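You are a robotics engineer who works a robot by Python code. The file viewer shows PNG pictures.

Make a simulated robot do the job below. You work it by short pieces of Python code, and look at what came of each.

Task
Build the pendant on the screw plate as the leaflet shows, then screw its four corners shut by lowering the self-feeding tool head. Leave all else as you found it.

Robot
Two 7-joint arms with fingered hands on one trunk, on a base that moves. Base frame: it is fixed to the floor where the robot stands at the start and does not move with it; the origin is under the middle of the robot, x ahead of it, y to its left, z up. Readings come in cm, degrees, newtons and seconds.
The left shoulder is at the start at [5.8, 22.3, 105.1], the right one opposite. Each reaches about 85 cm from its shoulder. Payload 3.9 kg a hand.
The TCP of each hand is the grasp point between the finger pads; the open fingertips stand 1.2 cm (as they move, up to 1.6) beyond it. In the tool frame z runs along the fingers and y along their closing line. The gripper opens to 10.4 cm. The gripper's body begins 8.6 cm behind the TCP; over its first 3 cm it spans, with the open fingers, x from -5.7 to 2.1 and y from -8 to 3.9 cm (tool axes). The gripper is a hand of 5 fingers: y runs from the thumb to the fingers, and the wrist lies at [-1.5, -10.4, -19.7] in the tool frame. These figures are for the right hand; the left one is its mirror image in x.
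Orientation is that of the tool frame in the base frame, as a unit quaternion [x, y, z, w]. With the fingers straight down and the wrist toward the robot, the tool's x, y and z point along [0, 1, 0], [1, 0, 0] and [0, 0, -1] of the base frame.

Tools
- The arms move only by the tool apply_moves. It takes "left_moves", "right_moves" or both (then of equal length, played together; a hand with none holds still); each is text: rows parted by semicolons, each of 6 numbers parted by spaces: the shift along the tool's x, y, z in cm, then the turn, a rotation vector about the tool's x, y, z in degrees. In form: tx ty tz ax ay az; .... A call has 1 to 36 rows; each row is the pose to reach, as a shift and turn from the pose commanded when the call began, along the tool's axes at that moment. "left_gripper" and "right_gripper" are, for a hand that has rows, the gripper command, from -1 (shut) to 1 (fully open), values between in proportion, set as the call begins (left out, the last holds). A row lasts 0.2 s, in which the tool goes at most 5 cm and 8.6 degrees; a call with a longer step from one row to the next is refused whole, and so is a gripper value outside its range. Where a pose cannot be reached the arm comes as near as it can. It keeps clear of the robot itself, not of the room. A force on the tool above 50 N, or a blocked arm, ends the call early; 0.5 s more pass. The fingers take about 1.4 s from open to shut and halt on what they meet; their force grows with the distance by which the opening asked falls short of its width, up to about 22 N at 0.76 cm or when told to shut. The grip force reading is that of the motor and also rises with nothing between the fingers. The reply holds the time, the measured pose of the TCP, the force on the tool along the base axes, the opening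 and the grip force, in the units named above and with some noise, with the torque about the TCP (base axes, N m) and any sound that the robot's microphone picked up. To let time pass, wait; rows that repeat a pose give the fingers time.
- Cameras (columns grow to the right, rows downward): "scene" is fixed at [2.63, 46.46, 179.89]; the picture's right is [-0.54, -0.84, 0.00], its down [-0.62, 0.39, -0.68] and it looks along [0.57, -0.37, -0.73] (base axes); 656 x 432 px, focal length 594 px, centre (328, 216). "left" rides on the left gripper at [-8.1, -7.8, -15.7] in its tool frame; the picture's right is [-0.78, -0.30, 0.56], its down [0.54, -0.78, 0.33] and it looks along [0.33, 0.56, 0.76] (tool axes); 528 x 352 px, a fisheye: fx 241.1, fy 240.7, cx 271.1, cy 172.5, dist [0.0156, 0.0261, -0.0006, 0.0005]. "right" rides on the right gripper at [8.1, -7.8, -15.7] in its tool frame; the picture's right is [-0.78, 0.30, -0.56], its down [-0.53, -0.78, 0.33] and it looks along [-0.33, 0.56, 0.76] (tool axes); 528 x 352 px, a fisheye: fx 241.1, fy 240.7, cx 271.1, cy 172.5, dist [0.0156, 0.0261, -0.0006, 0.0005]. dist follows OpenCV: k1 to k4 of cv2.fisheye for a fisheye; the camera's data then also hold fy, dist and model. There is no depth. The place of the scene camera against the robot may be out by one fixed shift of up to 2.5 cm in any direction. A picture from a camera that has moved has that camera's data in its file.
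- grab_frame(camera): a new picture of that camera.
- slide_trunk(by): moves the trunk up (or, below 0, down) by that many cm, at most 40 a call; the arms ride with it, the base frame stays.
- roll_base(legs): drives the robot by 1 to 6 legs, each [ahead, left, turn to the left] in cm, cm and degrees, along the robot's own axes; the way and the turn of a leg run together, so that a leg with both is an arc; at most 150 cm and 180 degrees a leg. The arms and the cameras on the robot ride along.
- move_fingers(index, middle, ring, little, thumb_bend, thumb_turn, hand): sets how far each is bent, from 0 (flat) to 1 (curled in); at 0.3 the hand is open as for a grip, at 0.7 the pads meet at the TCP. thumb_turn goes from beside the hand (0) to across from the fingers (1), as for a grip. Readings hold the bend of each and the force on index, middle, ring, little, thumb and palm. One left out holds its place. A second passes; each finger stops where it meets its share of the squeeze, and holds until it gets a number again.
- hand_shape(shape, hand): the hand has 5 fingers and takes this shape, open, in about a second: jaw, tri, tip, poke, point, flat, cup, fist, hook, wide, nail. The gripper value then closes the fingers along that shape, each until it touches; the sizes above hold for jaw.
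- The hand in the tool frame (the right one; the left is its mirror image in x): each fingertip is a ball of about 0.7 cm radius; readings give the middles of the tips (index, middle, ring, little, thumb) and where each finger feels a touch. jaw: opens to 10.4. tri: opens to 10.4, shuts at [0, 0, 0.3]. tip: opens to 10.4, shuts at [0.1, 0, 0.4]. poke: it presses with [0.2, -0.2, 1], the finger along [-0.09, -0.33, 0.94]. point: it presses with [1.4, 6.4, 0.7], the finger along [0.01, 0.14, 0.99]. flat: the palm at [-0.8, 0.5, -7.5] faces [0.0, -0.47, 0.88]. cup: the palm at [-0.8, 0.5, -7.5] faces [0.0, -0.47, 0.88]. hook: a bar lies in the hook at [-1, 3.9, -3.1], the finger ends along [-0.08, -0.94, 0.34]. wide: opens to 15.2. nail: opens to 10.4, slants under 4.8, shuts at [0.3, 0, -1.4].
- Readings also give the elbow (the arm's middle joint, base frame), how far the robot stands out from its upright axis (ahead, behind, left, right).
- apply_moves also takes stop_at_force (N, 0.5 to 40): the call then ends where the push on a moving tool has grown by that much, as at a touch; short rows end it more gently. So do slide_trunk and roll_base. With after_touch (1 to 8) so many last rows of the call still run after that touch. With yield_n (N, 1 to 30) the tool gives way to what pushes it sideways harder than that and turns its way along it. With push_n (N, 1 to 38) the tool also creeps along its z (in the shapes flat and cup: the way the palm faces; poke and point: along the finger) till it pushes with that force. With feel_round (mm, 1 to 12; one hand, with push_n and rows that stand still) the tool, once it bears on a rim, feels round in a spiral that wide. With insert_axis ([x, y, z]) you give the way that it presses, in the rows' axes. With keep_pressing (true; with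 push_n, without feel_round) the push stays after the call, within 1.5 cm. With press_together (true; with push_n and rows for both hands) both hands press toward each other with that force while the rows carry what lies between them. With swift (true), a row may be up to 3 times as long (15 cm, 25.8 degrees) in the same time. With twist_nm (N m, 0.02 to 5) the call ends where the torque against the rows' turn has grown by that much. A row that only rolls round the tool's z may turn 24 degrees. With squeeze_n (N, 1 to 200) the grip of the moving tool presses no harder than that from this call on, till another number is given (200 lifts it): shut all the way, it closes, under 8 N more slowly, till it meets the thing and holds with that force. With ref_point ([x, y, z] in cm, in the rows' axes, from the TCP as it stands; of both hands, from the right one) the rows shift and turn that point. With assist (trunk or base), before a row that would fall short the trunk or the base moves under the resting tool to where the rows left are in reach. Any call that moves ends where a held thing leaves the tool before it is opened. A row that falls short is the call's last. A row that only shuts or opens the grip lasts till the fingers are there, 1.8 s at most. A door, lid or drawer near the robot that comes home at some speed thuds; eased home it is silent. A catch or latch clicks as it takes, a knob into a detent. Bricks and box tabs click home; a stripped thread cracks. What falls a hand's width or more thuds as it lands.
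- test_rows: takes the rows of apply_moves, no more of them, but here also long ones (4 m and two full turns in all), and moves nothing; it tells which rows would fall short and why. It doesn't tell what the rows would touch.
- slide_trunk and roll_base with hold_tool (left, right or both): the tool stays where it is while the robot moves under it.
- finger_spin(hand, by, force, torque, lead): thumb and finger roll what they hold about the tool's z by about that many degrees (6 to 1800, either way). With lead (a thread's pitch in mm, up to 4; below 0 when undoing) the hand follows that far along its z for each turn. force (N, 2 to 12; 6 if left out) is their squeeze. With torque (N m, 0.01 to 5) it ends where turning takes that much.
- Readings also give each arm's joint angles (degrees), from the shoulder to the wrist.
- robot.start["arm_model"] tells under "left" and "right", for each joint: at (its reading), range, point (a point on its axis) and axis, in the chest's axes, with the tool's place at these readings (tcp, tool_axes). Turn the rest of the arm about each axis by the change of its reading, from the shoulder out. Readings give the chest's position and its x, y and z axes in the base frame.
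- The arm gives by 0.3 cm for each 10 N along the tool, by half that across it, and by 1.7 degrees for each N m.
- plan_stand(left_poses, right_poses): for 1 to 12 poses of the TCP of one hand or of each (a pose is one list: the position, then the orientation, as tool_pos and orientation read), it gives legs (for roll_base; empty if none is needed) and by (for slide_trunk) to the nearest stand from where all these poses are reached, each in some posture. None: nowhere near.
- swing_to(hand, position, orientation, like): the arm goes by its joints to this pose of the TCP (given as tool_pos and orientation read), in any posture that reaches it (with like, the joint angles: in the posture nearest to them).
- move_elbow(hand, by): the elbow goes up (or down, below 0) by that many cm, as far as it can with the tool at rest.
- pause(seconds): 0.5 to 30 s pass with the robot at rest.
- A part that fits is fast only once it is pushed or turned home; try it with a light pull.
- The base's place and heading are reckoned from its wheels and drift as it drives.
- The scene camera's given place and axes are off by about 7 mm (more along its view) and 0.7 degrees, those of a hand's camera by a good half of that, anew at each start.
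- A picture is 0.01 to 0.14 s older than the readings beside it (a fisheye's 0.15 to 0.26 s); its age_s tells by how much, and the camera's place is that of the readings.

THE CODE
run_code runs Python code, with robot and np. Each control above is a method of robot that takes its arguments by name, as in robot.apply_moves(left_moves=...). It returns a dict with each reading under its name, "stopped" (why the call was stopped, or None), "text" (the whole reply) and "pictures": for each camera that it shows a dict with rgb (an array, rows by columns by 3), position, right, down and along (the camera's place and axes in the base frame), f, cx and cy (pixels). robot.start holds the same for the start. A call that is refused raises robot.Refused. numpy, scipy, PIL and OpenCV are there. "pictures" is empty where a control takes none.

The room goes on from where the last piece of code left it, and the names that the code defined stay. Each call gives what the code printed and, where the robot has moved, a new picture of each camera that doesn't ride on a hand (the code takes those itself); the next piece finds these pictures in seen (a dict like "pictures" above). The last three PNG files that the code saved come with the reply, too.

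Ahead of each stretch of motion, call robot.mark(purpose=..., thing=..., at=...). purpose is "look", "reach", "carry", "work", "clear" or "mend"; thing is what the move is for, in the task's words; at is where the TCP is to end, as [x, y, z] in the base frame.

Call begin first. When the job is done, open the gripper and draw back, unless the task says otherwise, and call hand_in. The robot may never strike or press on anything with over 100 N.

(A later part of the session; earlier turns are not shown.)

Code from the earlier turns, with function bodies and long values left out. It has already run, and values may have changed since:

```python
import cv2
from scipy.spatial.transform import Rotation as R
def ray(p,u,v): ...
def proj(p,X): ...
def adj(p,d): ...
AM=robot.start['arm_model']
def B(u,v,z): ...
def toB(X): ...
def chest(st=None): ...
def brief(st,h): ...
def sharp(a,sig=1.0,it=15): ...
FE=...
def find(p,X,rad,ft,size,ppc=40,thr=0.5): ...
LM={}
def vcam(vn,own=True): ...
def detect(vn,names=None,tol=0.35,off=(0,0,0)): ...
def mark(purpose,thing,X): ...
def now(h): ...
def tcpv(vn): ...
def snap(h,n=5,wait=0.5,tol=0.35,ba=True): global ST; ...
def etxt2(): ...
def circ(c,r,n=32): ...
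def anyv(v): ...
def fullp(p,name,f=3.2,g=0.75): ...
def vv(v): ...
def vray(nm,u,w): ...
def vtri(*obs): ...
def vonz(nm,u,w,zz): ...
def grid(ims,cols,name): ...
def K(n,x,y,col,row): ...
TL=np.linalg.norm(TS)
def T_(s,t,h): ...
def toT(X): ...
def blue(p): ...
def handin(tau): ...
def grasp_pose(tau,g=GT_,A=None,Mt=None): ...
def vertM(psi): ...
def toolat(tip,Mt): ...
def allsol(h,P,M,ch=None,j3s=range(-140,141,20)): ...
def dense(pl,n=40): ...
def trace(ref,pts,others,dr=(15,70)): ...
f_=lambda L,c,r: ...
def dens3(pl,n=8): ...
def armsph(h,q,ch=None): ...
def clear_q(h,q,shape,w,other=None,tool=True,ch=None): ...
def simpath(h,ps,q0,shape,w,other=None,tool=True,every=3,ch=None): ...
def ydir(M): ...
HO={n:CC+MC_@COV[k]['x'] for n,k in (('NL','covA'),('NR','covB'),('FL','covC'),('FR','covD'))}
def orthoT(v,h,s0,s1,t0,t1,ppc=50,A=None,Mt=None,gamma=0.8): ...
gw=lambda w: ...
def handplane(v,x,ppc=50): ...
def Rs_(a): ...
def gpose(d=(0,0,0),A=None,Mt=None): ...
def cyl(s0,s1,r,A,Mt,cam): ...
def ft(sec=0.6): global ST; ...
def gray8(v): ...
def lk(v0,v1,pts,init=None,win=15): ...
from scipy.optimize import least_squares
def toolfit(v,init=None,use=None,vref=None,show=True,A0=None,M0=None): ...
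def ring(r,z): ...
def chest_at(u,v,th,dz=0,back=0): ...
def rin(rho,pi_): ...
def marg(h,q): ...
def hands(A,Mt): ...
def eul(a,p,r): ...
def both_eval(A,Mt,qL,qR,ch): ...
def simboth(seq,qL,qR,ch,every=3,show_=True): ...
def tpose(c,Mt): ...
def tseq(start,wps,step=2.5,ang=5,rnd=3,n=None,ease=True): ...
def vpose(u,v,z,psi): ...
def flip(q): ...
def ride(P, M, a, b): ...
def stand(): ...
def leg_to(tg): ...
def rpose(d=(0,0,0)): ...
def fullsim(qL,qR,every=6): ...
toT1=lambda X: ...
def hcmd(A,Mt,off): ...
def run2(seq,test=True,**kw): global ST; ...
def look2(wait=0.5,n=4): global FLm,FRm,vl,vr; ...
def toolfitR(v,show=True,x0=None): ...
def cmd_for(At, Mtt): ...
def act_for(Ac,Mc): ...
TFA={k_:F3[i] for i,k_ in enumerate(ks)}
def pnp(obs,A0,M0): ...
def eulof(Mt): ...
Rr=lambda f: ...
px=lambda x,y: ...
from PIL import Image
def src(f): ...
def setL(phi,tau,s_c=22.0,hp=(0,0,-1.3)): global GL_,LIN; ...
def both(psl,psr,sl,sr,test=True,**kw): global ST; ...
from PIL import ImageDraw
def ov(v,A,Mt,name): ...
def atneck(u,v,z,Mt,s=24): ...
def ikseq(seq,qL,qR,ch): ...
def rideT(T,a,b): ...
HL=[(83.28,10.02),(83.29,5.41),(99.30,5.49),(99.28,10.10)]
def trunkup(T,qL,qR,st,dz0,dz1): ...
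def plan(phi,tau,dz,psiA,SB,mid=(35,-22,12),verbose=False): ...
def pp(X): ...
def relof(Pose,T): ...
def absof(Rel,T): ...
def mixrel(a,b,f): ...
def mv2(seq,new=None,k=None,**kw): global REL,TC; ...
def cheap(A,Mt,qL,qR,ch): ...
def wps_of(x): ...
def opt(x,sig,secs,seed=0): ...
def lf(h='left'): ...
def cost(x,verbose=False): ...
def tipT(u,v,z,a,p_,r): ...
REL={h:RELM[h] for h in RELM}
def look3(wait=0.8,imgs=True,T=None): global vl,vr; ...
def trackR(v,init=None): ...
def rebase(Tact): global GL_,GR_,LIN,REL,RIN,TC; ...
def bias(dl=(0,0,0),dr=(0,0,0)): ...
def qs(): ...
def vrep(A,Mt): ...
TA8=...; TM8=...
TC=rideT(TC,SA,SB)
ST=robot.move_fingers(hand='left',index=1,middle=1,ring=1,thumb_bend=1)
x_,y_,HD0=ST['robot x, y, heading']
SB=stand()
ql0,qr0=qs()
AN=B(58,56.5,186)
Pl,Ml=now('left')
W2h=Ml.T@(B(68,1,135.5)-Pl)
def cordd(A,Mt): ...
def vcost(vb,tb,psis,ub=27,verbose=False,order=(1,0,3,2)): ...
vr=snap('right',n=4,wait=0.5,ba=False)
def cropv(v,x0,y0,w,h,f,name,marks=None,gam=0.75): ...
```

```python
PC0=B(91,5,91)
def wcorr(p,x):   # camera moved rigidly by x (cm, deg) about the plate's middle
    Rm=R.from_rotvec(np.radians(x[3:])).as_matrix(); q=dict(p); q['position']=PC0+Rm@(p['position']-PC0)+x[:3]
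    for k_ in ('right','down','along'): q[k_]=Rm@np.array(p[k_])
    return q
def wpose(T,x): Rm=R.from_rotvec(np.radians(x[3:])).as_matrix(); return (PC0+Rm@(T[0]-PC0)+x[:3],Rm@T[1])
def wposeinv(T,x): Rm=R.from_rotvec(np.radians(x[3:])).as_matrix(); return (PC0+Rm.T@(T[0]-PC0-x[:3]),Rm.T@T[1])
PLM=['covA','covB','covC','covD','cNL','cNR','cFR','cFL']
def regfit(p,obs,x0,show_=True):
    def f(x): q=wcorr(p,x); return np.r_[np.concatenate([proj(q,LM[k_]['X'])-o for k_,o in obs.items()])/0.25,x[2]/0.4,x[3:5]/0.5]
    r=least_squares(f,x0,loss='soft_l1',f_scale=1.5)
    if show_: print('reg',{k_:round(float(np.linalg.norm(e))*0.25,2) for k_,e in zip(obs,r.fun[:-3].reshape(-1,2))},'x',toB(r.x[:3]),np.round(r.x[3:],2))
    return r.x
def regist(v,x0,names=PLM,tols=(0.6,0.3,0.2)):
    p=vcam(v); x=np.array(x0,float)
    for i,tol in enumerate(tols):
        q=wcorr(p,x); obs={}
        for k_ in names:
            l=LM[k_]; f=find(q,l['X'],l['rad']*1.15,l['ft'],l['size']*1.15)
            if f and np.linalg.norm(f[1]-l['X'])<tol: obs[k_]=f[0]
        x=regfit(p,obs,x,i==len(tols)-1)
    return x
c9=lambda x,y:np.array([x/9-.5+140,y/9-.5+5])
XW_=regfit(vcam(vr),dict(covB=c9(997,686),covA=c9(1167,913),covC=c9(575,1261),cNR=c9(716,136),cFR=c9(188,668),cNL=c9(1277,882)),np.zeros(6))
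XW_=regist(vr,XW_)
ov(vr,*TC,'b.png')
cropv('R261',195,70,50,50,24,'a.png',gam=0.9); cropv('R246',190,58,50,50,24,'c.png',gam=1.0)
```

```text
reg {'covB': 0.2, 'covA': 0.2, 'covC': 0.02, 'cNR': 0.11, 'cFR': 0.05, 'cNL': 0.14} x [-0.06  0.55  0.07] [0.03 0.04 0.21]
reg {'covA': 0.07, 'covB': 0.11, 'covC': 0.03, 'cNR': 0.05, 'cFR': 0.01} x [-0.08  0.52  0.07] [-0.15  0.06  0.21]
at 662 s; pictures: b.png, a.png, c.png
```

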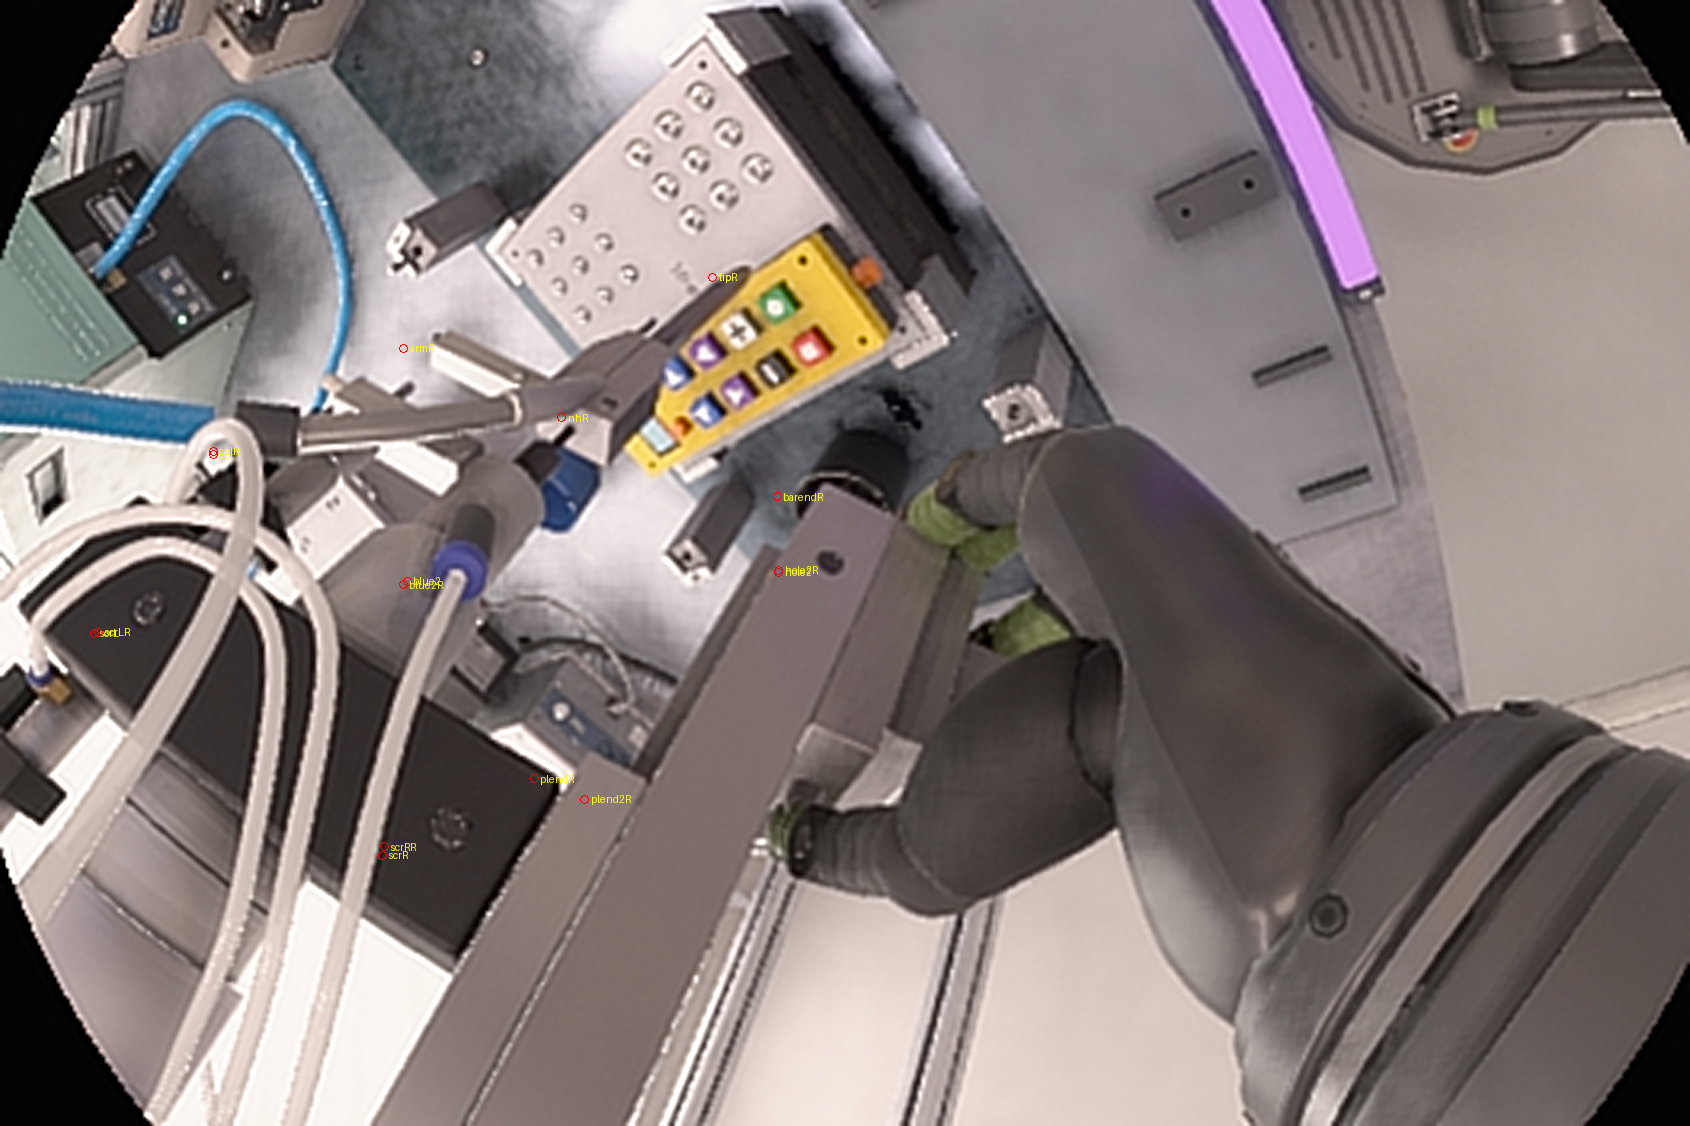

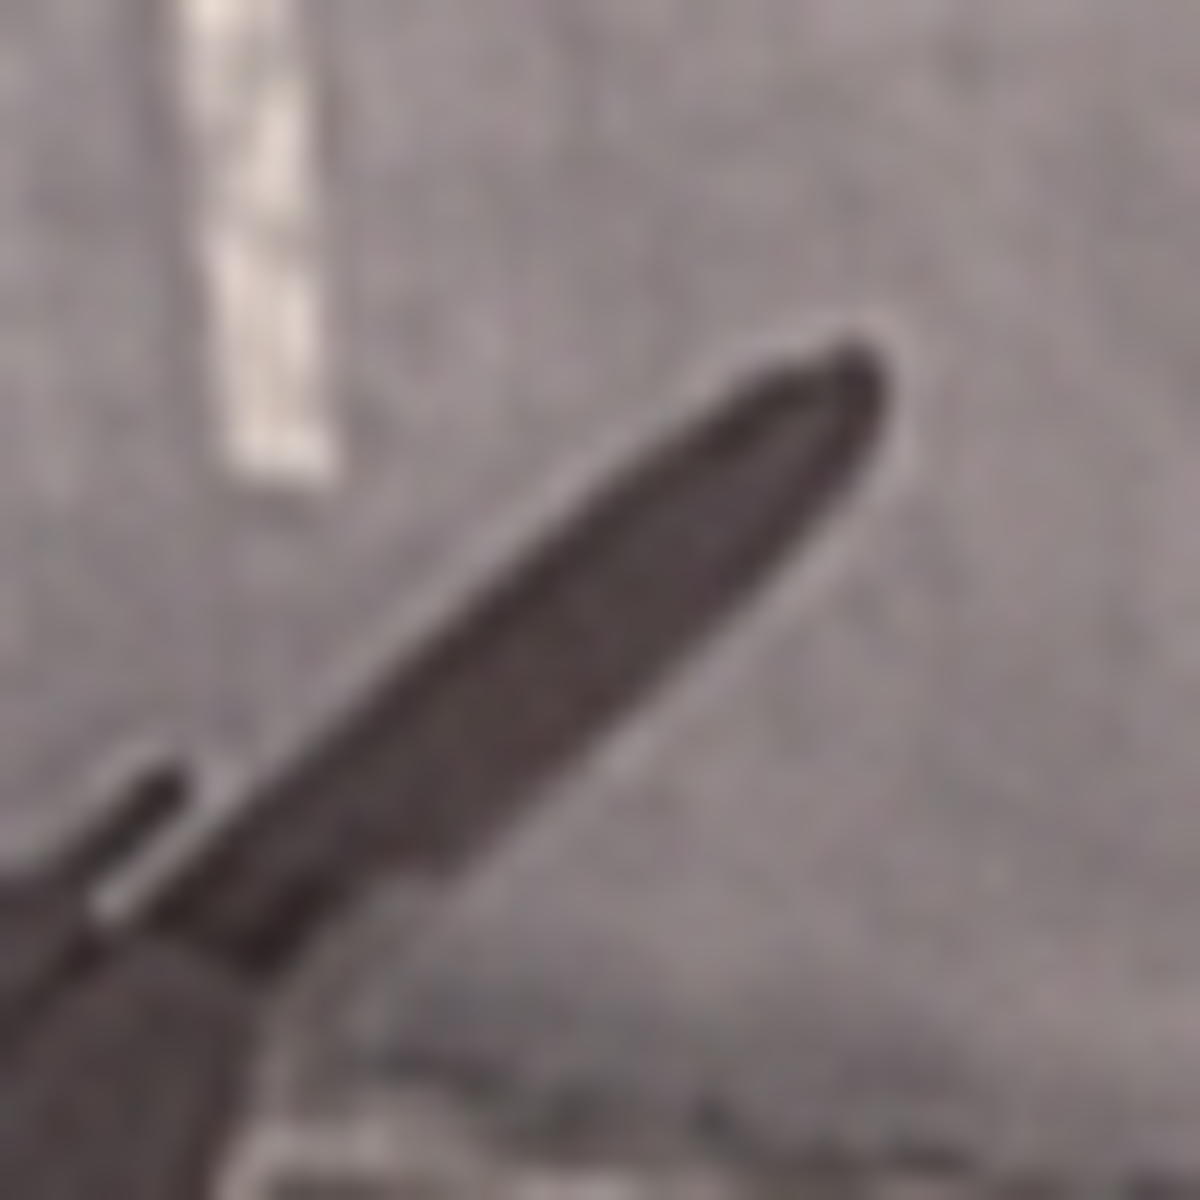

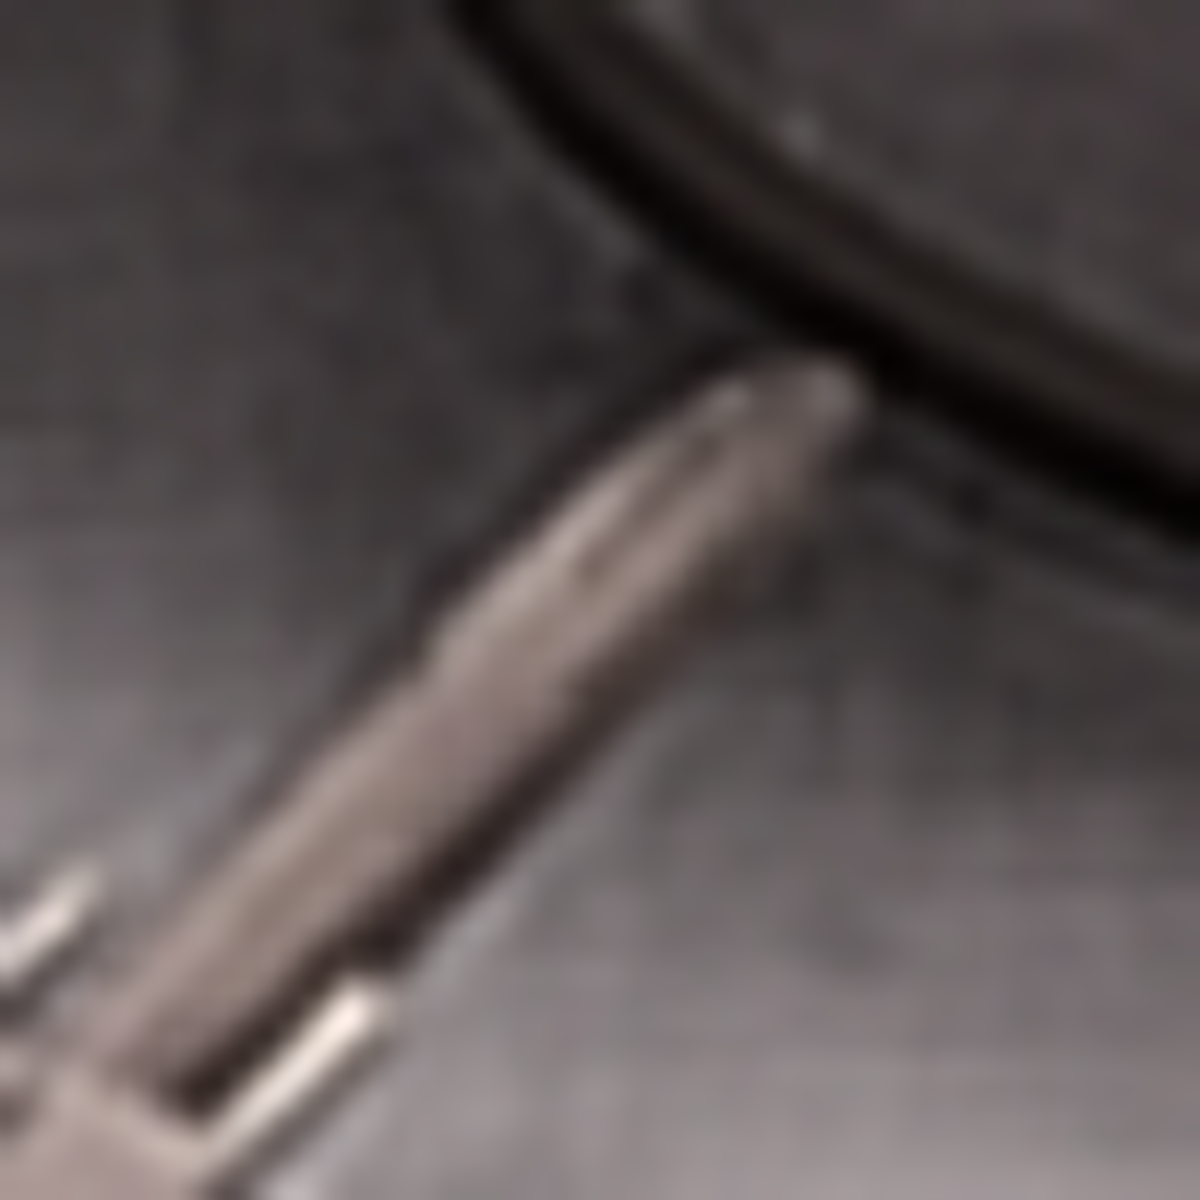

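```python
def pnpR(v,oR,T,wt=None):
    p=vcam(v); c=np.array([47,-4,0.]); A0,M0=T
    def pose(x): Mt=M0@R.from_rotvec(x[3:]).as_matrix(); return A0+M0@c+x[:3]-Mt@c,Mt
    def f(x): A,Mt=pose(x); return np.concatenate([(proj(p,A+Mt@TFA[k_])-np.array(o))*(3 if k_=='tipR' else 1) for k_,o in oR.items()])
    r=least_squares(f,np.zeros(6),loss='soft_l1',f_scale=1.0); print('resT',dict(zip(oR,np.round(np.linalg.norm(r.fun.reshape(-1,2),axis=1),1).tolist()))); return pose(r.x)
o264={k_:px(*q_) for k_,q_ in dict(hole2R=(830,561),scrRR=(450,828),scrLR=(148,607),nhR=(610,402),blue2R=(459,571),barendR=(827,484),cplR=(268,430),plend2R=(646,780)).items()}; o264['tipR']=c9(838,717)
TAc=pnpR(vr,o264,TC); Tw=wpose(TAc,XW_); print(vrep(*Tw))
vl=snap('left',n=1,wait=0,ba=False); rebase(TAc)
def wtarget(hole,dz,psi,dxy=(0,0)):
    X=LM[dict(NL='covA',NR='covB',FL='covC',FR='covD')[hole]]['X']+B(dxy[0],dxy[1],dz); Mt=vertM(psi); return wposeinv((X-Mt@TFA['tipR'],Mt),XW_)
Tt=wtarget('NR',1.6,203); print(vrep(*Tt))
seq=tseq(TC,[Tt],step=0.8,ang=2); print(len(seq)); a=simboth(seq,*qs(),chest(),3); print(a[2:4])
mark('carry','tool head',absof(REL['left'],Tt)[0])
mv2(seq,bias(dl=(-0.4,0,0)))
def look4(n=4,wait=1.0):
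    global vr,XW_
    vr=snap('right',n=n,wait=wait,ba=False); FL=np.array(ST['left_mean force']); FR=np.array(ST['right_mean force'])
    print('sth FL',np.round(FL@TC[1],1),'FR',np.round(FR@TC[1],1),'total',toB(FL+FR),'ffL',ST['left_finger forces'],'ffR',ST['right_finger forces']); etxt2()
    XW_=regist(vr,XW_)
look4()
def tipcrop(T,name='a.png',half=28,f=20):
    p=vcam(vr); q_=proj(p,T[0]+T[1]@TFA['tipR']); x0,y0=int(q_[0])-half,int(q_[1])-half; pw=wcorr(p,XW_)
    m={'tip':(q_,(255,0,0))}
    for k_ in ('covA','covB','covC','covD'): m[k_]=(proj(pw,LM[k_]['X']),(0,255,0))
    cropv(vr,x0,y0,2*half,2*half,f,name,m); print('crop origin',x0,y0,'f',f,'pred tip',np.round(q_,2))
tipcrop(TC); ov(vr,*TC,'b.png')
```

```text
resT {'hole2R': 0.5, 'scrRR': 0.7, 'scrLR': 0.9, 'nhR': 1.8, 'blue2R': 1.4, 'barendR': 1.5, 'cplR': 1.8, 'plend2R': 0.6, 'tipR': 0.8}
('tip', array([83.89,  4.24, 95.17]), 'tilt(u,v of top, deg)', array([ 0.35, -0.75]), 'psi', np.float64(213.9))
L265 landmarks 0 TCP [ 88.47   4.98 137.17] yaw -61.85 zax [0.8624, 0.4718] VD None F [ 2.02 -2.4  -6.2 ] w 0.0
in tool: L [20.47  0.83 -4.64] R [ 46.45 -10.63  -0.51]
('tip', array([83.36,  5.02, 93.51]), 'tilt(u,v of top, deg)', array([-0.09, -0.13]), 'psi', np.float64(202.8))
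7
0 tip [84  4 95] L [119   0 -90  72  41 -71  -8] 0.0 R [  87   21  -81  113 -133   89   67] 0.0 {'Tpend': 2.1, 'LR': 4.7, 'Tfixt': 5.5}
3 tip [84  5 94] L [118   6 -89  79  40 -67  -9] 0.0 R [  87   15  -83  108 -136   93   73] 0.0 {'Tpend': 1.2, 'Tfixt': 4.7, 'LR': 4.7}
6 tip [83  5 94] L [117   9 -89  83  40 -63  -9] 0.0 R [  86   11  -84  105 -137   95   76] 0.0 {'Tpend': 0.6, 'Tfixt': 4.1, 'LR': 4.5}
(np.float64(19.51598828829846), np.float64(0.018827004458844995))
left t 663.6 B [ 87.52   5.87 136.04] yaw -72.0 zax [ 0.93  0.31 -0.18] F [ 3.56 -3.77 -9.3 ] T [ 0.93 -0.22  0.15] w 0.0 gf 18.8 ff [0.0, 1.0, 7.4, 10.2, 18.6, 0.0]
   q [117.3, 8.5, -88.3, 83.3, 40.1, -65.0, -9.3] elbow [ 59.46  39.33 136.67] tips [-0.59, -0.24, -0.67] [-0.26, -1.08, 0.26] stopped: None
right t 663.6 B [ 79.55  15.07 109.99] yaw -137.8 zax [ 0.99  0.06 -0.15] F [ -2.44   4.65 -25.3 ] T [-0.26 -0.38 -0.11] w 6.3 gf 31.3 ff [19.6, 8.2, 6.0, 10.8, 18.1, 0.1]
   q [86.7, 11.7, -83.4, 106.0, -137.4, 96.0, 76.5] elbow [ 58.08 -13.16 119.81] tips [0.25, 4.2, 0.3] [0.24, -3.6, 0.31] stopped: None
sth FL [ 9.3  4.9 -1.8] FR [25.3 -5.2  0.5] TL [-0.15  0.57 -0.78] TR [0.11 0.25 0.39]
R266 landmarks 0 TCP [ 79.56  14.96 109.96] yaw -137.57 zax [0.9867, 0.0551] VD None F [ -2.81   3.91 -26.4 ] w 6.3
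sth FL [ 8.9  4.7 -1.3] FR [25.8 -5.   1.5] total [ -0.27   0.21 -34.76] ffL [0.1, 1.1, 7.4, 10.5, 18.9, 0.1] ffR [19.4, 8.3, 6.0, 10.6, 18.1, 0.1]
[]
reg {'covA': 0.2, 'covB': 0.08, 'covC': 0.18, 'cNL': 0.29, 'cNR': 0.05, 'cFR': 0.21, 'cFL': 0.07} x [-0.12  0.48  0.04] [0.03 0.23 0.21]
crop origin 206 54 f 20 pred tip [234.4   82.83]
at 665 s; pictures: scene, a.png, b.png
```

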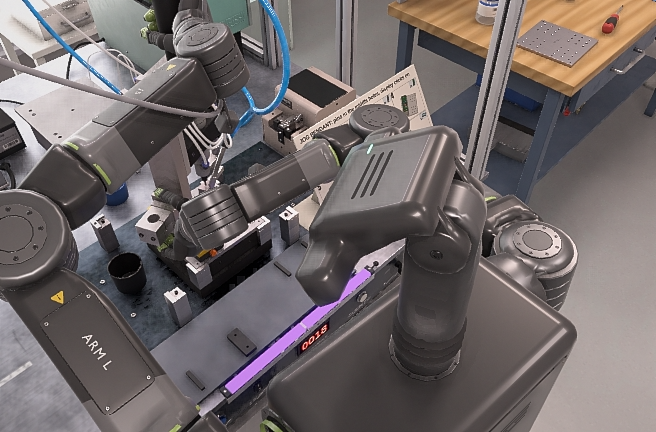

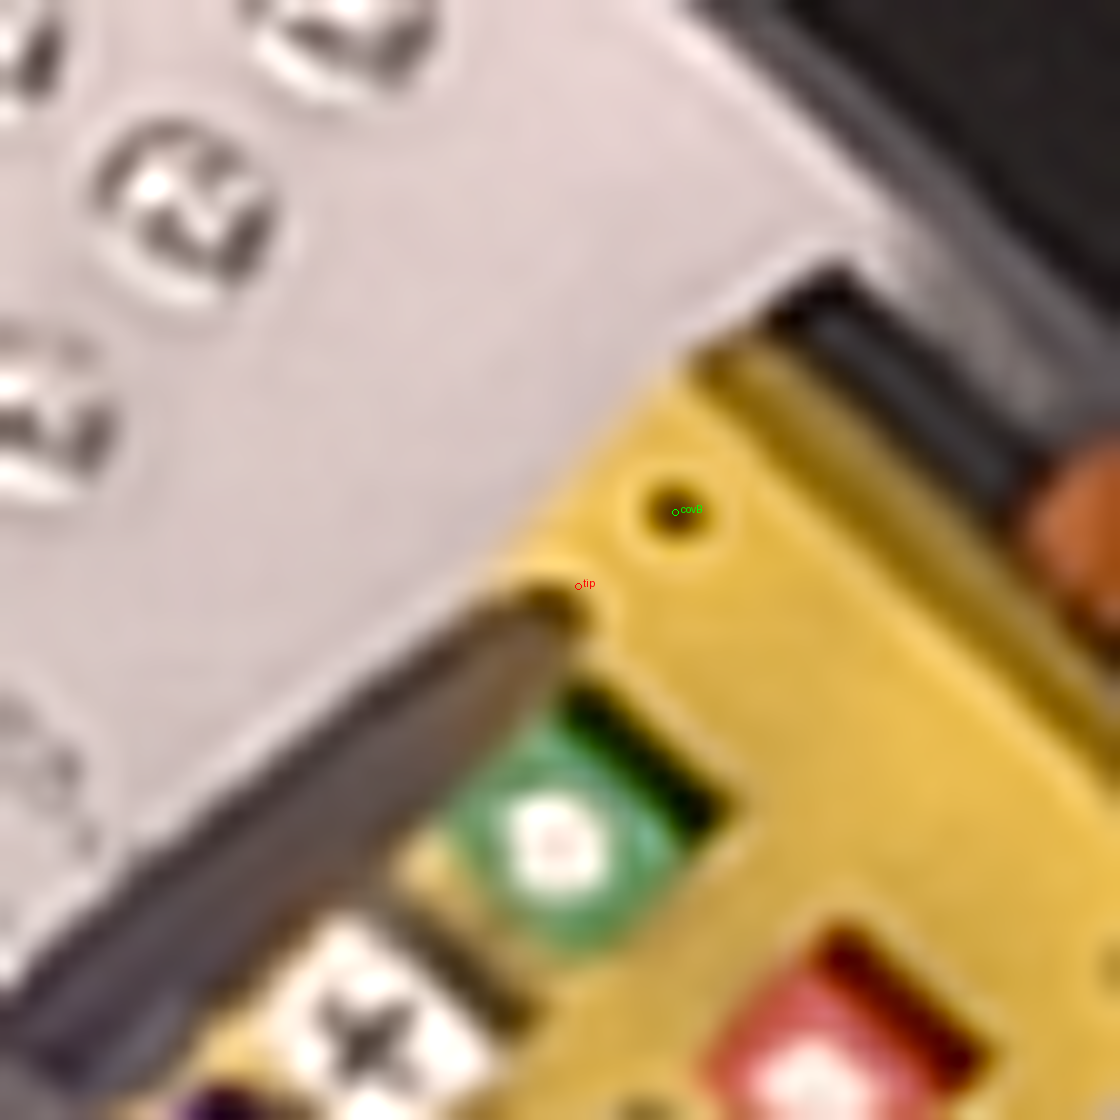

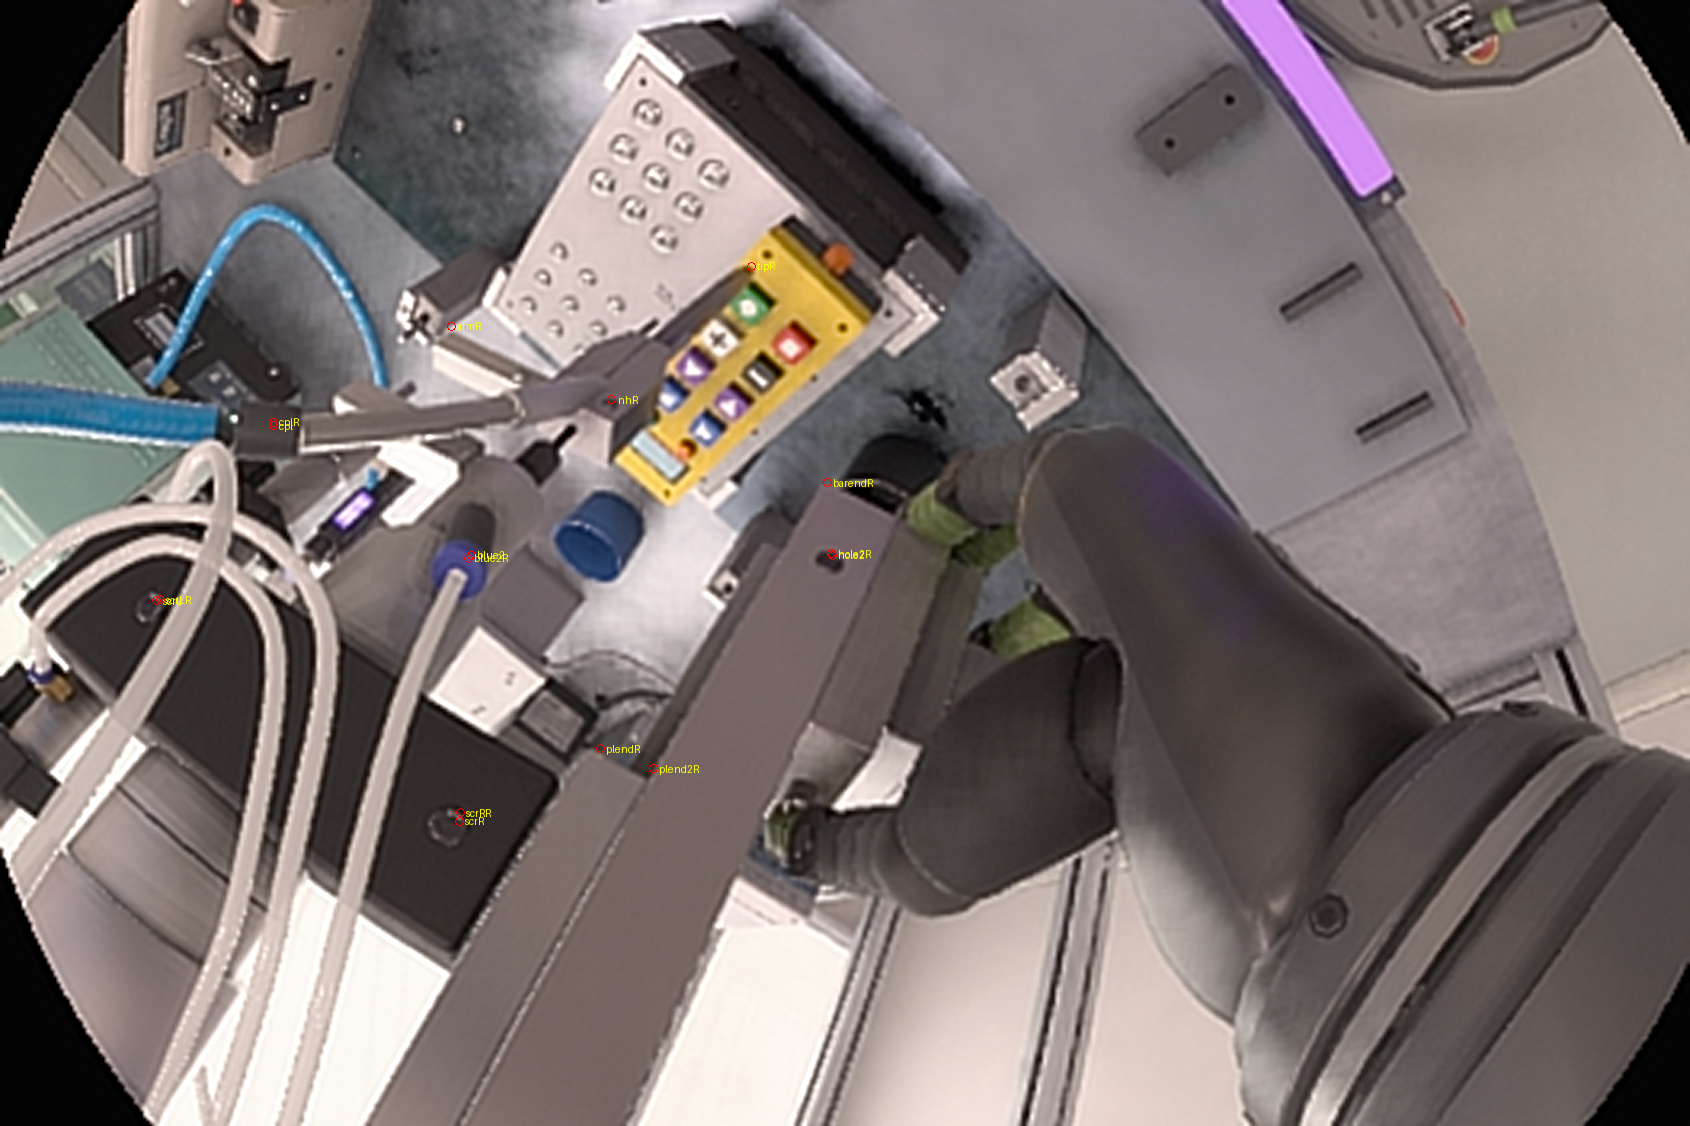

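```python
REFR=vr; O0={k_:px(*q_) for k_,q_ in dict(hole2R=(830,561),scrRR=(448,826),scrLR=(148,607),nhR=(610,402),blue2R=(459,571)).items()}; O0['tipR']=np.array([233.15,84.1])
Tref=pnpR(vr,{**O0,'barendR':px(827,484),'plend2R':px(646,778),'cplR':px(268,430)},TC)
p=vcam(vr)
# extra tracked points; their depth from the model, their rays from this picture
TRK={'hole2R':O0['hole2R'],'scrRR':O0['scrRR'],'scrLR':O0['scrLR'],'blue2R':O0['blue2R'],'nhR':O0['nhR'],'bit':px(570,432),'brk':px(810,724)}
nom=dict(TFA); nom['bit']=np.array([50.4,0,0]); nom['brk']=np.array([43.4,-9.6,2.4])
def backp(p,q_,X): d=ray(p,*q_); d=d/np.linalg.norm(d); return p['position']+d*((X-p['position'])@d)
F3T={k_:(backp(p,q_,Tref[0]+Tref[1]@nom[k_])-Tref[0])@Tref[1] for k_,q_ in TRK.items()}
TIP3=(backp(p,O0['tipR'],Tref[0]+Tref[1]@TFA['tipR'])-Tref[0])@Tref[1]; print(TIP3)
CAMREL=relof(tcpv(vr),Tref)
def trackT(v,tip=None):
    global CAMREL
    p=vcam(v); P,M=tcpv(v); Mt0=M@CAMREL[1].T; A0=P-Mt0@CAMREL[0]; ks_=list(TRK); X3=np.array([F3T[k_] for k_ in ks_])
    p0_=np.array([TRK[k_] for k_ in ks_],np.float32).reshape(-1,1,2); p1=np.array(proj(p,A0+X3@Mt0.T),np.float32).reshape(-1,1,2)
    p1=cv2.calcOpticalFlowPyrLK(gray8(REFR),gray8(v),p0_,p1,winSize=(11,11),maxLevel=1,flags=cv2.OPTFLOW_USE_INITIAL_FLOW,criteria=(3,50,0.001))[0].reshape(-1,2)
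    c=np.array([47,-6,0.])
    def pose(x): Mt=Mt0@R.from_rotvec(x[3:]).as_matrix(); return A0+Mt0@(c+x[:3])-Mt@c,Mt
    def f(x):
        A,Mt=pose(x); r=[(proj(p,A+X3@Mt.T)-p1).ravel()/0.3,x[:3]/0.5,np.degrees(x[3:])/2]
        if tip is not None: r.append((proj(p,A+Mt@TIP3)-tip)/0.15)
        return np.concatenate(r)
    r=least_squares(f,np.zeros(6),loss='soft_l1',f_scale=1.5); T=pose(r.x); CAMREL=relof((P,M),T)
    print('trk res',np.round(np.linalg.norm(r.fun[:2*len(ks_)].reshape(-1,2),axis=1)*0.3,1),'d',np.round(r.x[:3],2),np.round(np.degrees(r.x[3:]),2)); return T
HK=dict(NL='covA',NR='covB',FL='covC',FR='covD')
def off(T,hole):
    A,Mt=wpose(T,XW_); d=toB(A+Mt@TIP3-LM[HK[hole]]['X']); print(hole,'tip-hole',d,*vrep(A,Mt)[2:]); return d
def wtarget(hole,dz,psi,dxy=(0,0)):
    X=LM[HK[hole]]['X']+B(dxy[0],dxy[1],dz); Mt=vertM(psi); return wposeinv((X-Mt@TIP3,Mt),XW_)
off(Tref,'NR'); print('camera from tip',toB(p['position']-Tref[0]-Tref[1]@TIP3))
```

```text
resT {'hole2R': 0.8, 'scrRR': 0.6, 'scrLR': 0.6, 'nhR': 1.5, 'blue2R': 1.6, 'tipR': 0.6, 'barendR': 1.2, 'plend2R': 0.4, 'cplR': 1.6}
[62.59  0.12  0.04]
NR tip-hole [ 0.02 -0.03  1.94] tilt(u,v of top, deg) [-0.24 -0.32] psi 203.6
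camera from tip [-18.06   1.94  27.14]
at 665 s; pictures: none, as the robot has not moved
```

```python
def rebaseT(Tact):
    global TC,REL
    REL={h:relof(absof(REL[h],TC),Tact) for h in REL}; TC=Tact
rebaseT(Tref)
Tt=wtarget('NR',0.45,203.6)
seq=tseq(TC,[Tt],step=0.45,ang=2); print(len(seq))
mark('work','tool head',absof(REL['left'],Tt)[0])
mv2(seq); look4(); Tn=trackT(vr); off(Tn,'NR')
def tipcrop(T,name='a.png',half=22,f=25):
    p=vcam(vr); q_=proj(p,T[0]+T[1]@TIP3); x0,y0=int(q_[0])-half,int(q_[1])-half; pw=wcorr(p,XW_)
    m={'tip':(q_,(255,0,0))}
    for k_ in ('covA','covB','covC','covD'): m[k_]=(proj(pw,LM[k_]['X']),(0,255,0))
    cropv(vr,x0,y0,2*half,2*half,f,name,m); print('crop origin',x0,y0,'f',f,'pred tip',np.round(q_,2))
    global cp_; cp_=lambda x,y:np.array([x/f-.5+x0,y/f-.5+y0])
tipcrop(Tn)
```

```text
5
left t 665.9 B [ 87.83   6.33 134.54] yaw -72.4 zax [ 0.94  0.3  -0.18] F [  2.95  -3.74 -10.2 ] T [ 0.96 -0.16  0.17] w 0.0 gf 19.0 ff [0.1, 0.9, 7.2, 11.0, 18.7, 0.0]
   q [115.7, 9.5, -88.8, 85.2, 38.0, -64.7, -7.5] elbow [ 60.25  39.63 135.62] tips [-0.59, -0.24, -0.67] [-0.26, -1.08, 0.26] stopped: None
right t 665.9 B [ 79.59  15.05 108.41] yaw -137.8 zax [ 0.99  0.06 -0.16] F [ -2.17   3.56 -25.5 ] T [-0.32 -0.3  -0.06] w 6.28 gf 31.0 ff [18.2, 8.2, 6.2, 11.0, 18.0, 0.0]
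   q [85.3, 11.6, -84.6, 105.8, -139.0, 95.1, 77.1] elbow [ 58.19 -13.16 118.96] tips [0.25, 4.2, 0.3] [0.24, -3.6, 0.31] stopped: None
sth FL [10.2  4.6 -1.2] FR [25.5 -4.2  0.7] TL [-0.17  0.53 -0.81] TR [0.06 0.14 0.41]
R267 landmarks 0 TCP [ 79.63  15.01 108.48] yaw -137.45 zax [0.9863, 0.0547] VD None F [ -3.05   2.84 -25.6 ] w 6.28
sth FL [ 9.4  4.3 -0.9] FR [25.1 -5.1  0.7] total [  0.07   0.71 -34.52] ffL [0.0, 0.9, 7.3, 10.9, 18.5, 0.1] ffR [18.3, 8.1, 6.2, 10.9, 17.9, 0.0]
[]
reg {'covA': 0.2, 'covC': 0.11, 'cNL': 0.31, 'cNR': 0.05, 'cFR': 0.09, 'cFL': 0.17} x [-0.12  0.61 -0.02] [-0.12  0.23  0.17]
trk res [0.4 0.3 0.4 0.3 0.2 0.2 0.4] d [ 0.01  0.   -0.02] [-0.41 -0.55  0.09]
NR tip-hole [-0.03  0.05  0.41] tilt(u,v of top, deg) [0.4  0.28] psi 204.0
crop origin 211 61 f 25 pred tip [233.13  83.5 ]
at 667 s; pictures: scene, a.png
```

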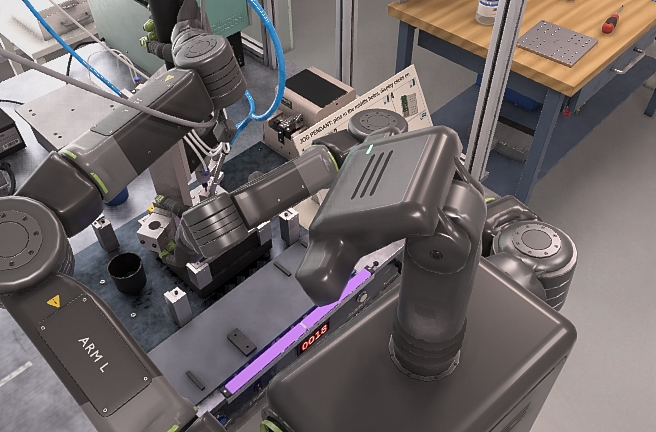

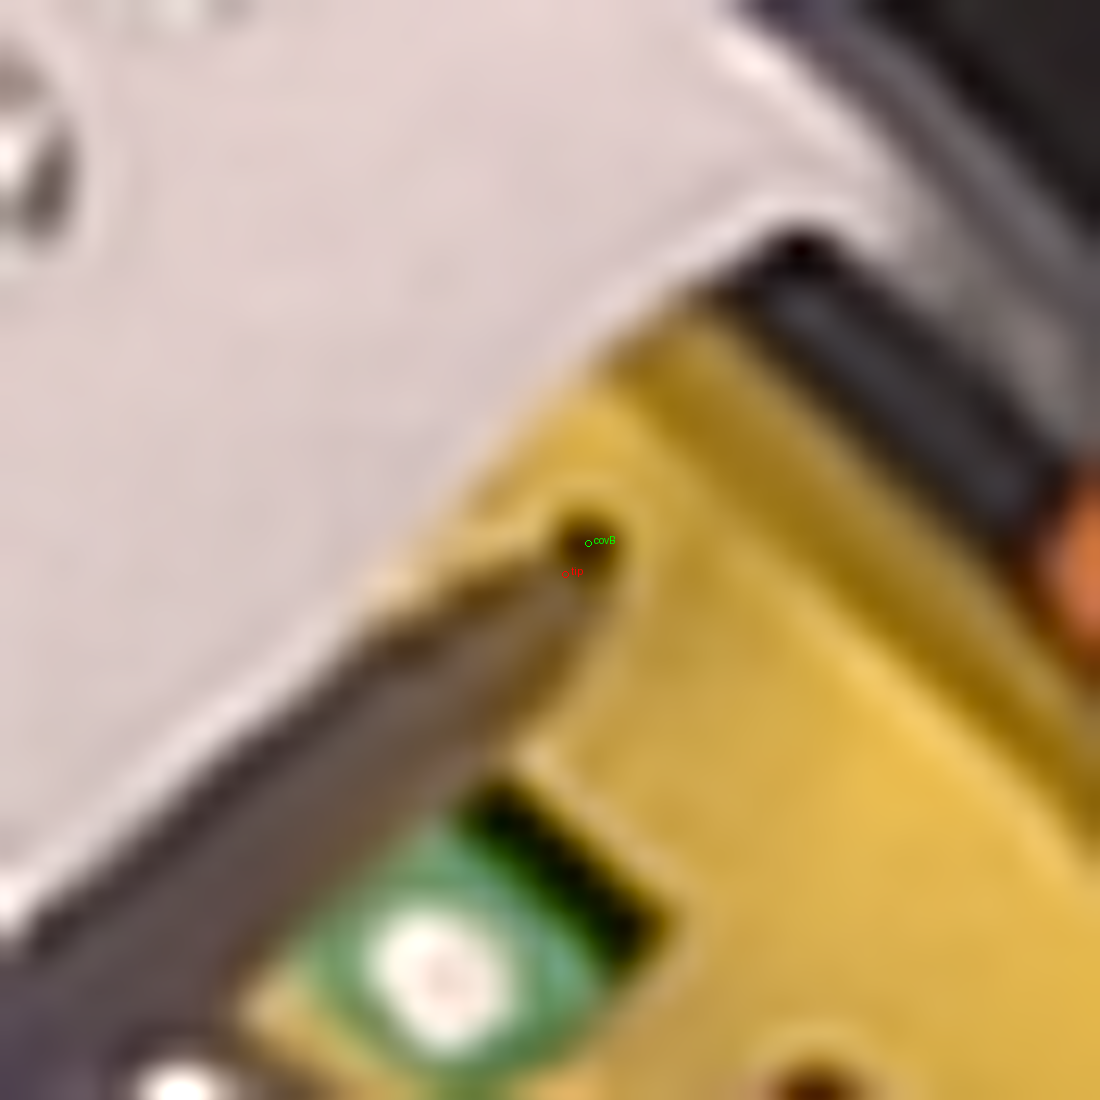

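```python
def down_(d,dxy=(0,0),n=3,new=None):
    Tt=(TC[0]+B(dxy[0],dxy[1],-d),TC[1]); mark('work' if d>0 else 'clear','tool head',absof(REL['left'],Tt)[0])
    mv2(tseq(TC,[Tt],n=n,ease=False),new)
down_(0.5,(0.02,-0.03)); look4(n=3,wait=0.7); Tn=trackT(vr); off(Tn,'NR'); tipcrop(Tn)
```

```text
left t 668.0 B [ 87.7    6.31 134.24] yaw -72.5 zax [ 0.94  0.3  -0.18] F [ 2.42 -3.83 -5.6 ] T [ 0.87 -0.05  0.13] w 0.0 gf 18.9 ff [0.0, 0.9, 7.2, 10.8, 19.2, 0.1]
   q [115.2, 9.7, -88.9, 85.6, 37.4, -64.7, -7.0] elbow [ 60.38  39.91 135.54] tips [-0.59, -0.24, -0.67] [-0.21, -0.98, 0.29] stopped: None
right t 668.0 B [ 79.43  15.12 108.02] yaw -137.0 zax [ 0.99  0.06 -0.15] F [ -2.73   4.72 -23.3 ] T [-0.38 -0.26 -0.1 ] w 6.28 gf 30.5 ff [17.5, 7.6, 6.0, 10.9, 18.8, 0.0]
   q [84.9, 11.7, -85.0, 105.7, -139.5, 94.8, 77.2] elbow [ 58.27 -13.06 119.  ] tips [0.36, 4.2, 0.41] [0.24, -3.6, 0.31] stopped: None
sth FL [ 5.6  4.5 -0.7] FR [23.3 -5.5  0.7] TL [-0.13  0.39 -0.78] TR [0.1  0.09 0.45]
R268 landmarks 0 TCP [ 79.52  15.03 108.  ] yaw -137.04 zax [0.9866, 0.0542] VD None F [ -2.53   2.42 -22.8 ] w 6.28
sth FL [ 5.8  3.3 -0.9] FR [22.8 -4.2  1. ] total [ -0.33   0.73 -28.58] ffL [0.0, 0.9, 7.2, 10.6, 19.3, 0.0] ffR [17.4, 7.6, 6.0, 11.0, 18.8, 0.0]
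[]
reg {'covA': 0.05, 'covC': 0.29, 'cNR': 0.02, 'cFR': 0.06, 'cFL': 0.18} x [0.05 0.54 0.02] [-0.11  0.03  0.21]
trk res [0.2 0.4 1.3 0.5 0.4 0.4 0.3] d [-0.05  0.   -0.03] [-0.07  0.65  0.39]
NR tip-hole [ 0.29 -0.01  0.06] tilt(u,v of top, deg) [-0.66  0.43] psi 204.1
crop origin 209 62 f 25 pred tip [231.75  84.84]
at 669 s; pictures: scene, a.png
```

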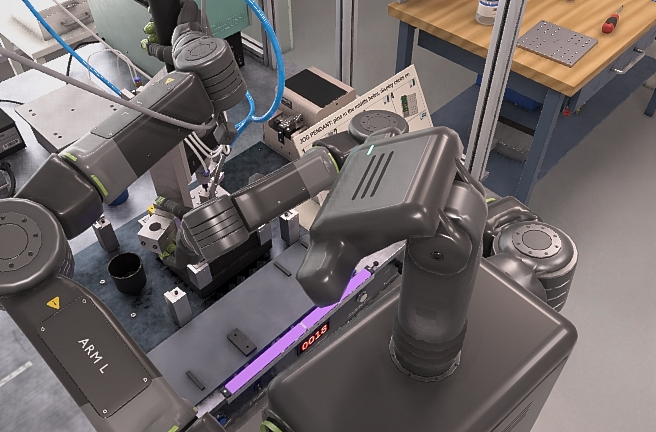

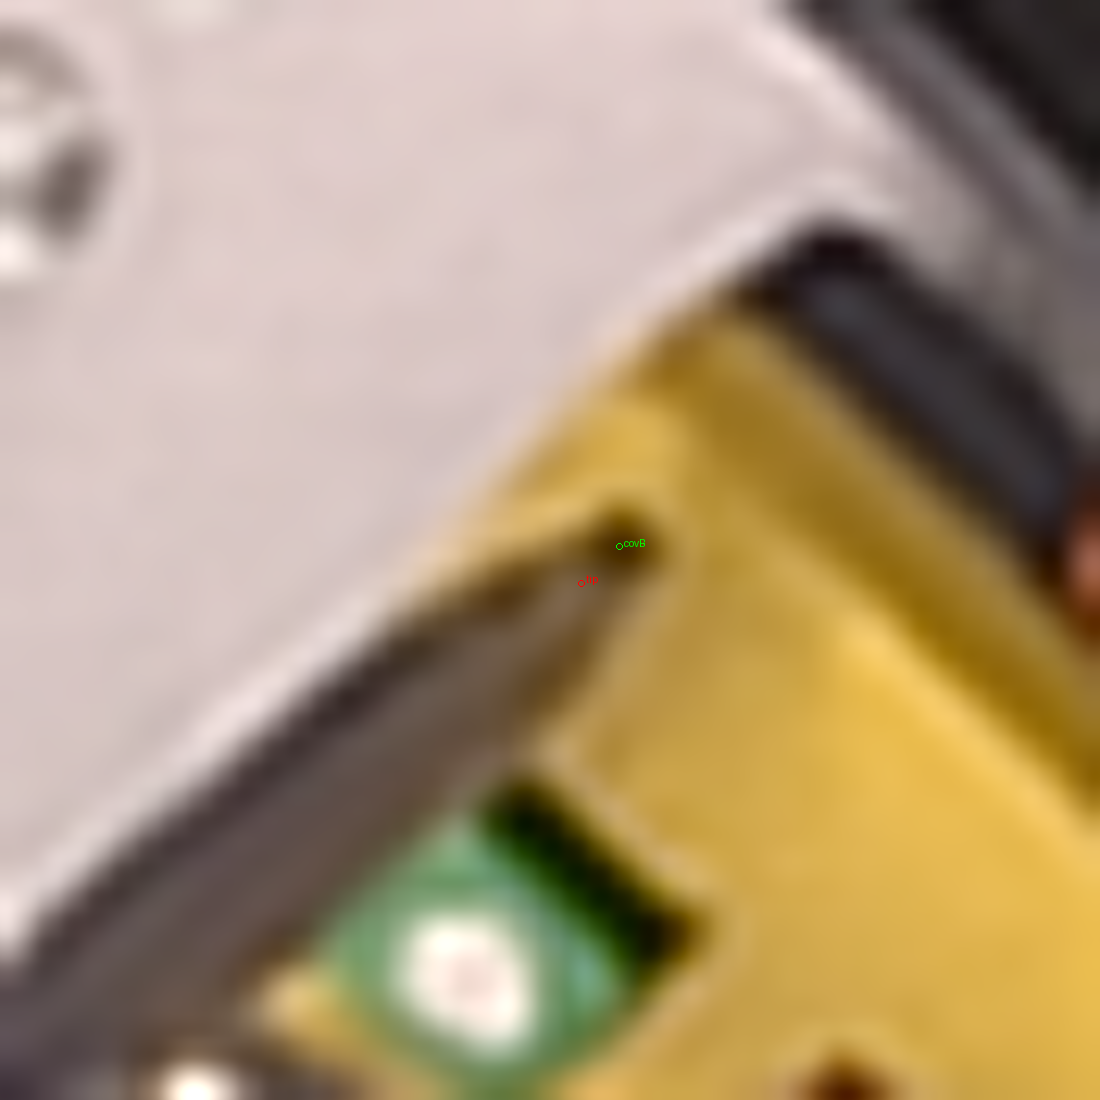

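```python
from scipy.ndimage import gaussian_filter, map_coordinates
def nosealpha(p,tipX,ax,shape,x0,y0,n,ss=4,sig=0.6):
    r0,r1,L=shape; m=np.zeros((n*ss,n*ss),np.float32)
    e1=np.cross(ax,[1,0,0]); e1/=np.linalg.norm(e1); e2=np.cross(ax,e1); a=np.linspace(0,2*np.pi,32,endpoint=False); cir=np.cos(a)[:,None]*e1+np.sin(a)[:,None]*e2
    pts=np.vstack([tipX+r1*cir,tipX-ax*L+r0*cir,tipX-ax*6+r0*cir]); uv=(proj(p,pts)-[x0,y0]+.5)*ss-.5
    hull=cv2.convexHull(uv.astype(np.float32)).reshape(-1,2).astype(float); yy,xx=np.mgrid[:n*ss,:n*ss]; d=np.full(m.shape,-1e9)
    c=hull.mean(0)
    for i in range(len(hull)):
        e=hull[(i+1)%len(hull)]-hull[i]; l=np.linalg.norm(e)
        if l<1e-6: continue
        nn=np.array([e[1],-e[0]])/l; nn*=np.sign(nn@(hull[i]-c)); d=np.maximum(d,(xx-hull[i][0])*nn[0]+(yy-hull[i][1])*nn[1])
    al=np.clip(0.5-d,0,1); return gaussian_filter(al,sig*ss).reshape(n,ss,n,ss).mean((1,3))
def nosefit0(v,T,n=26):
    p=vcam(v); tipX=T[0]+T[1]@TIP3; q_=proj(p,tipX); x0,y0=int(q_[0])-18,int(q_[1])-7; I=p['rgbf'][y0:y0+n,x0:x0+n].mean(2); rt,dn=np.array(p['right']),np.array(p['down'])
    def model(x): return nosealpha(p,tipX+rt*x[0]+dn*x[1],T[1][:,0],x[2:5],x0,y0,n,sig=x[5])
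    def f(x):
        al=model(x); yy,xx=np.mgrid[:n,:n]/n; Am=np.stack([al,al*xx,al*yy,1-al,(1-al)*xx,(1-al)*yy],-1).reshape(-1,6); c=np.linalg.lstsq(Am,I.ravel(),rcond=None)[0]; return Am@c-I.ravel()
    r=least_squares(f,[0,0,0.47,0.2,1.2,0.6],diff_step=None,x_scale=[.1,.1,.1,.1,.3,.2]); X=tipX+rt*r.x[0]+dn*r.x[1]
    print(v,np.round(r.x,3),'rms',round(float(np.sqrt((r.fun**2).mean())),1),'tip px',np.round(proj(p,X),2)); return r.x,I,model(r.x)
x_,I_,al_=nosefit0('R261',(TA8,TM8))
Image.fromarray(np.clip(np.hstack([cv2.resize(I_,None,fx=22,fy=22,interpolation=cv2.INTER_NEAREST)*1.6,cv2.resize(I_.max()*(1-al_*0.65),None,fx=22,fy=22,interpolation=cv2.INTER_NEAREST)*1.6]),0,255).astype(np.uint8)).save('a.png')
ims=[]
for v in ('R266','R267','R268'):
    a=vcam(v)['rgbf'][72:100,218:246]; ims.append(cv2.resize(a,None,fx=20,fy=20,interpolation=cv2.INTER_NEAREST))
Image.fromarray(np.clip(np.hstack(ims)*1.2,0,255).astype(np.uint8)).save('b.png')
```

```text
R261 [0.01 0.02 0.48 0.17 1.2  0.65] rms 4.3 tip px [230.23  85.03]
at 669 s; pictures: a.png, b.png
```

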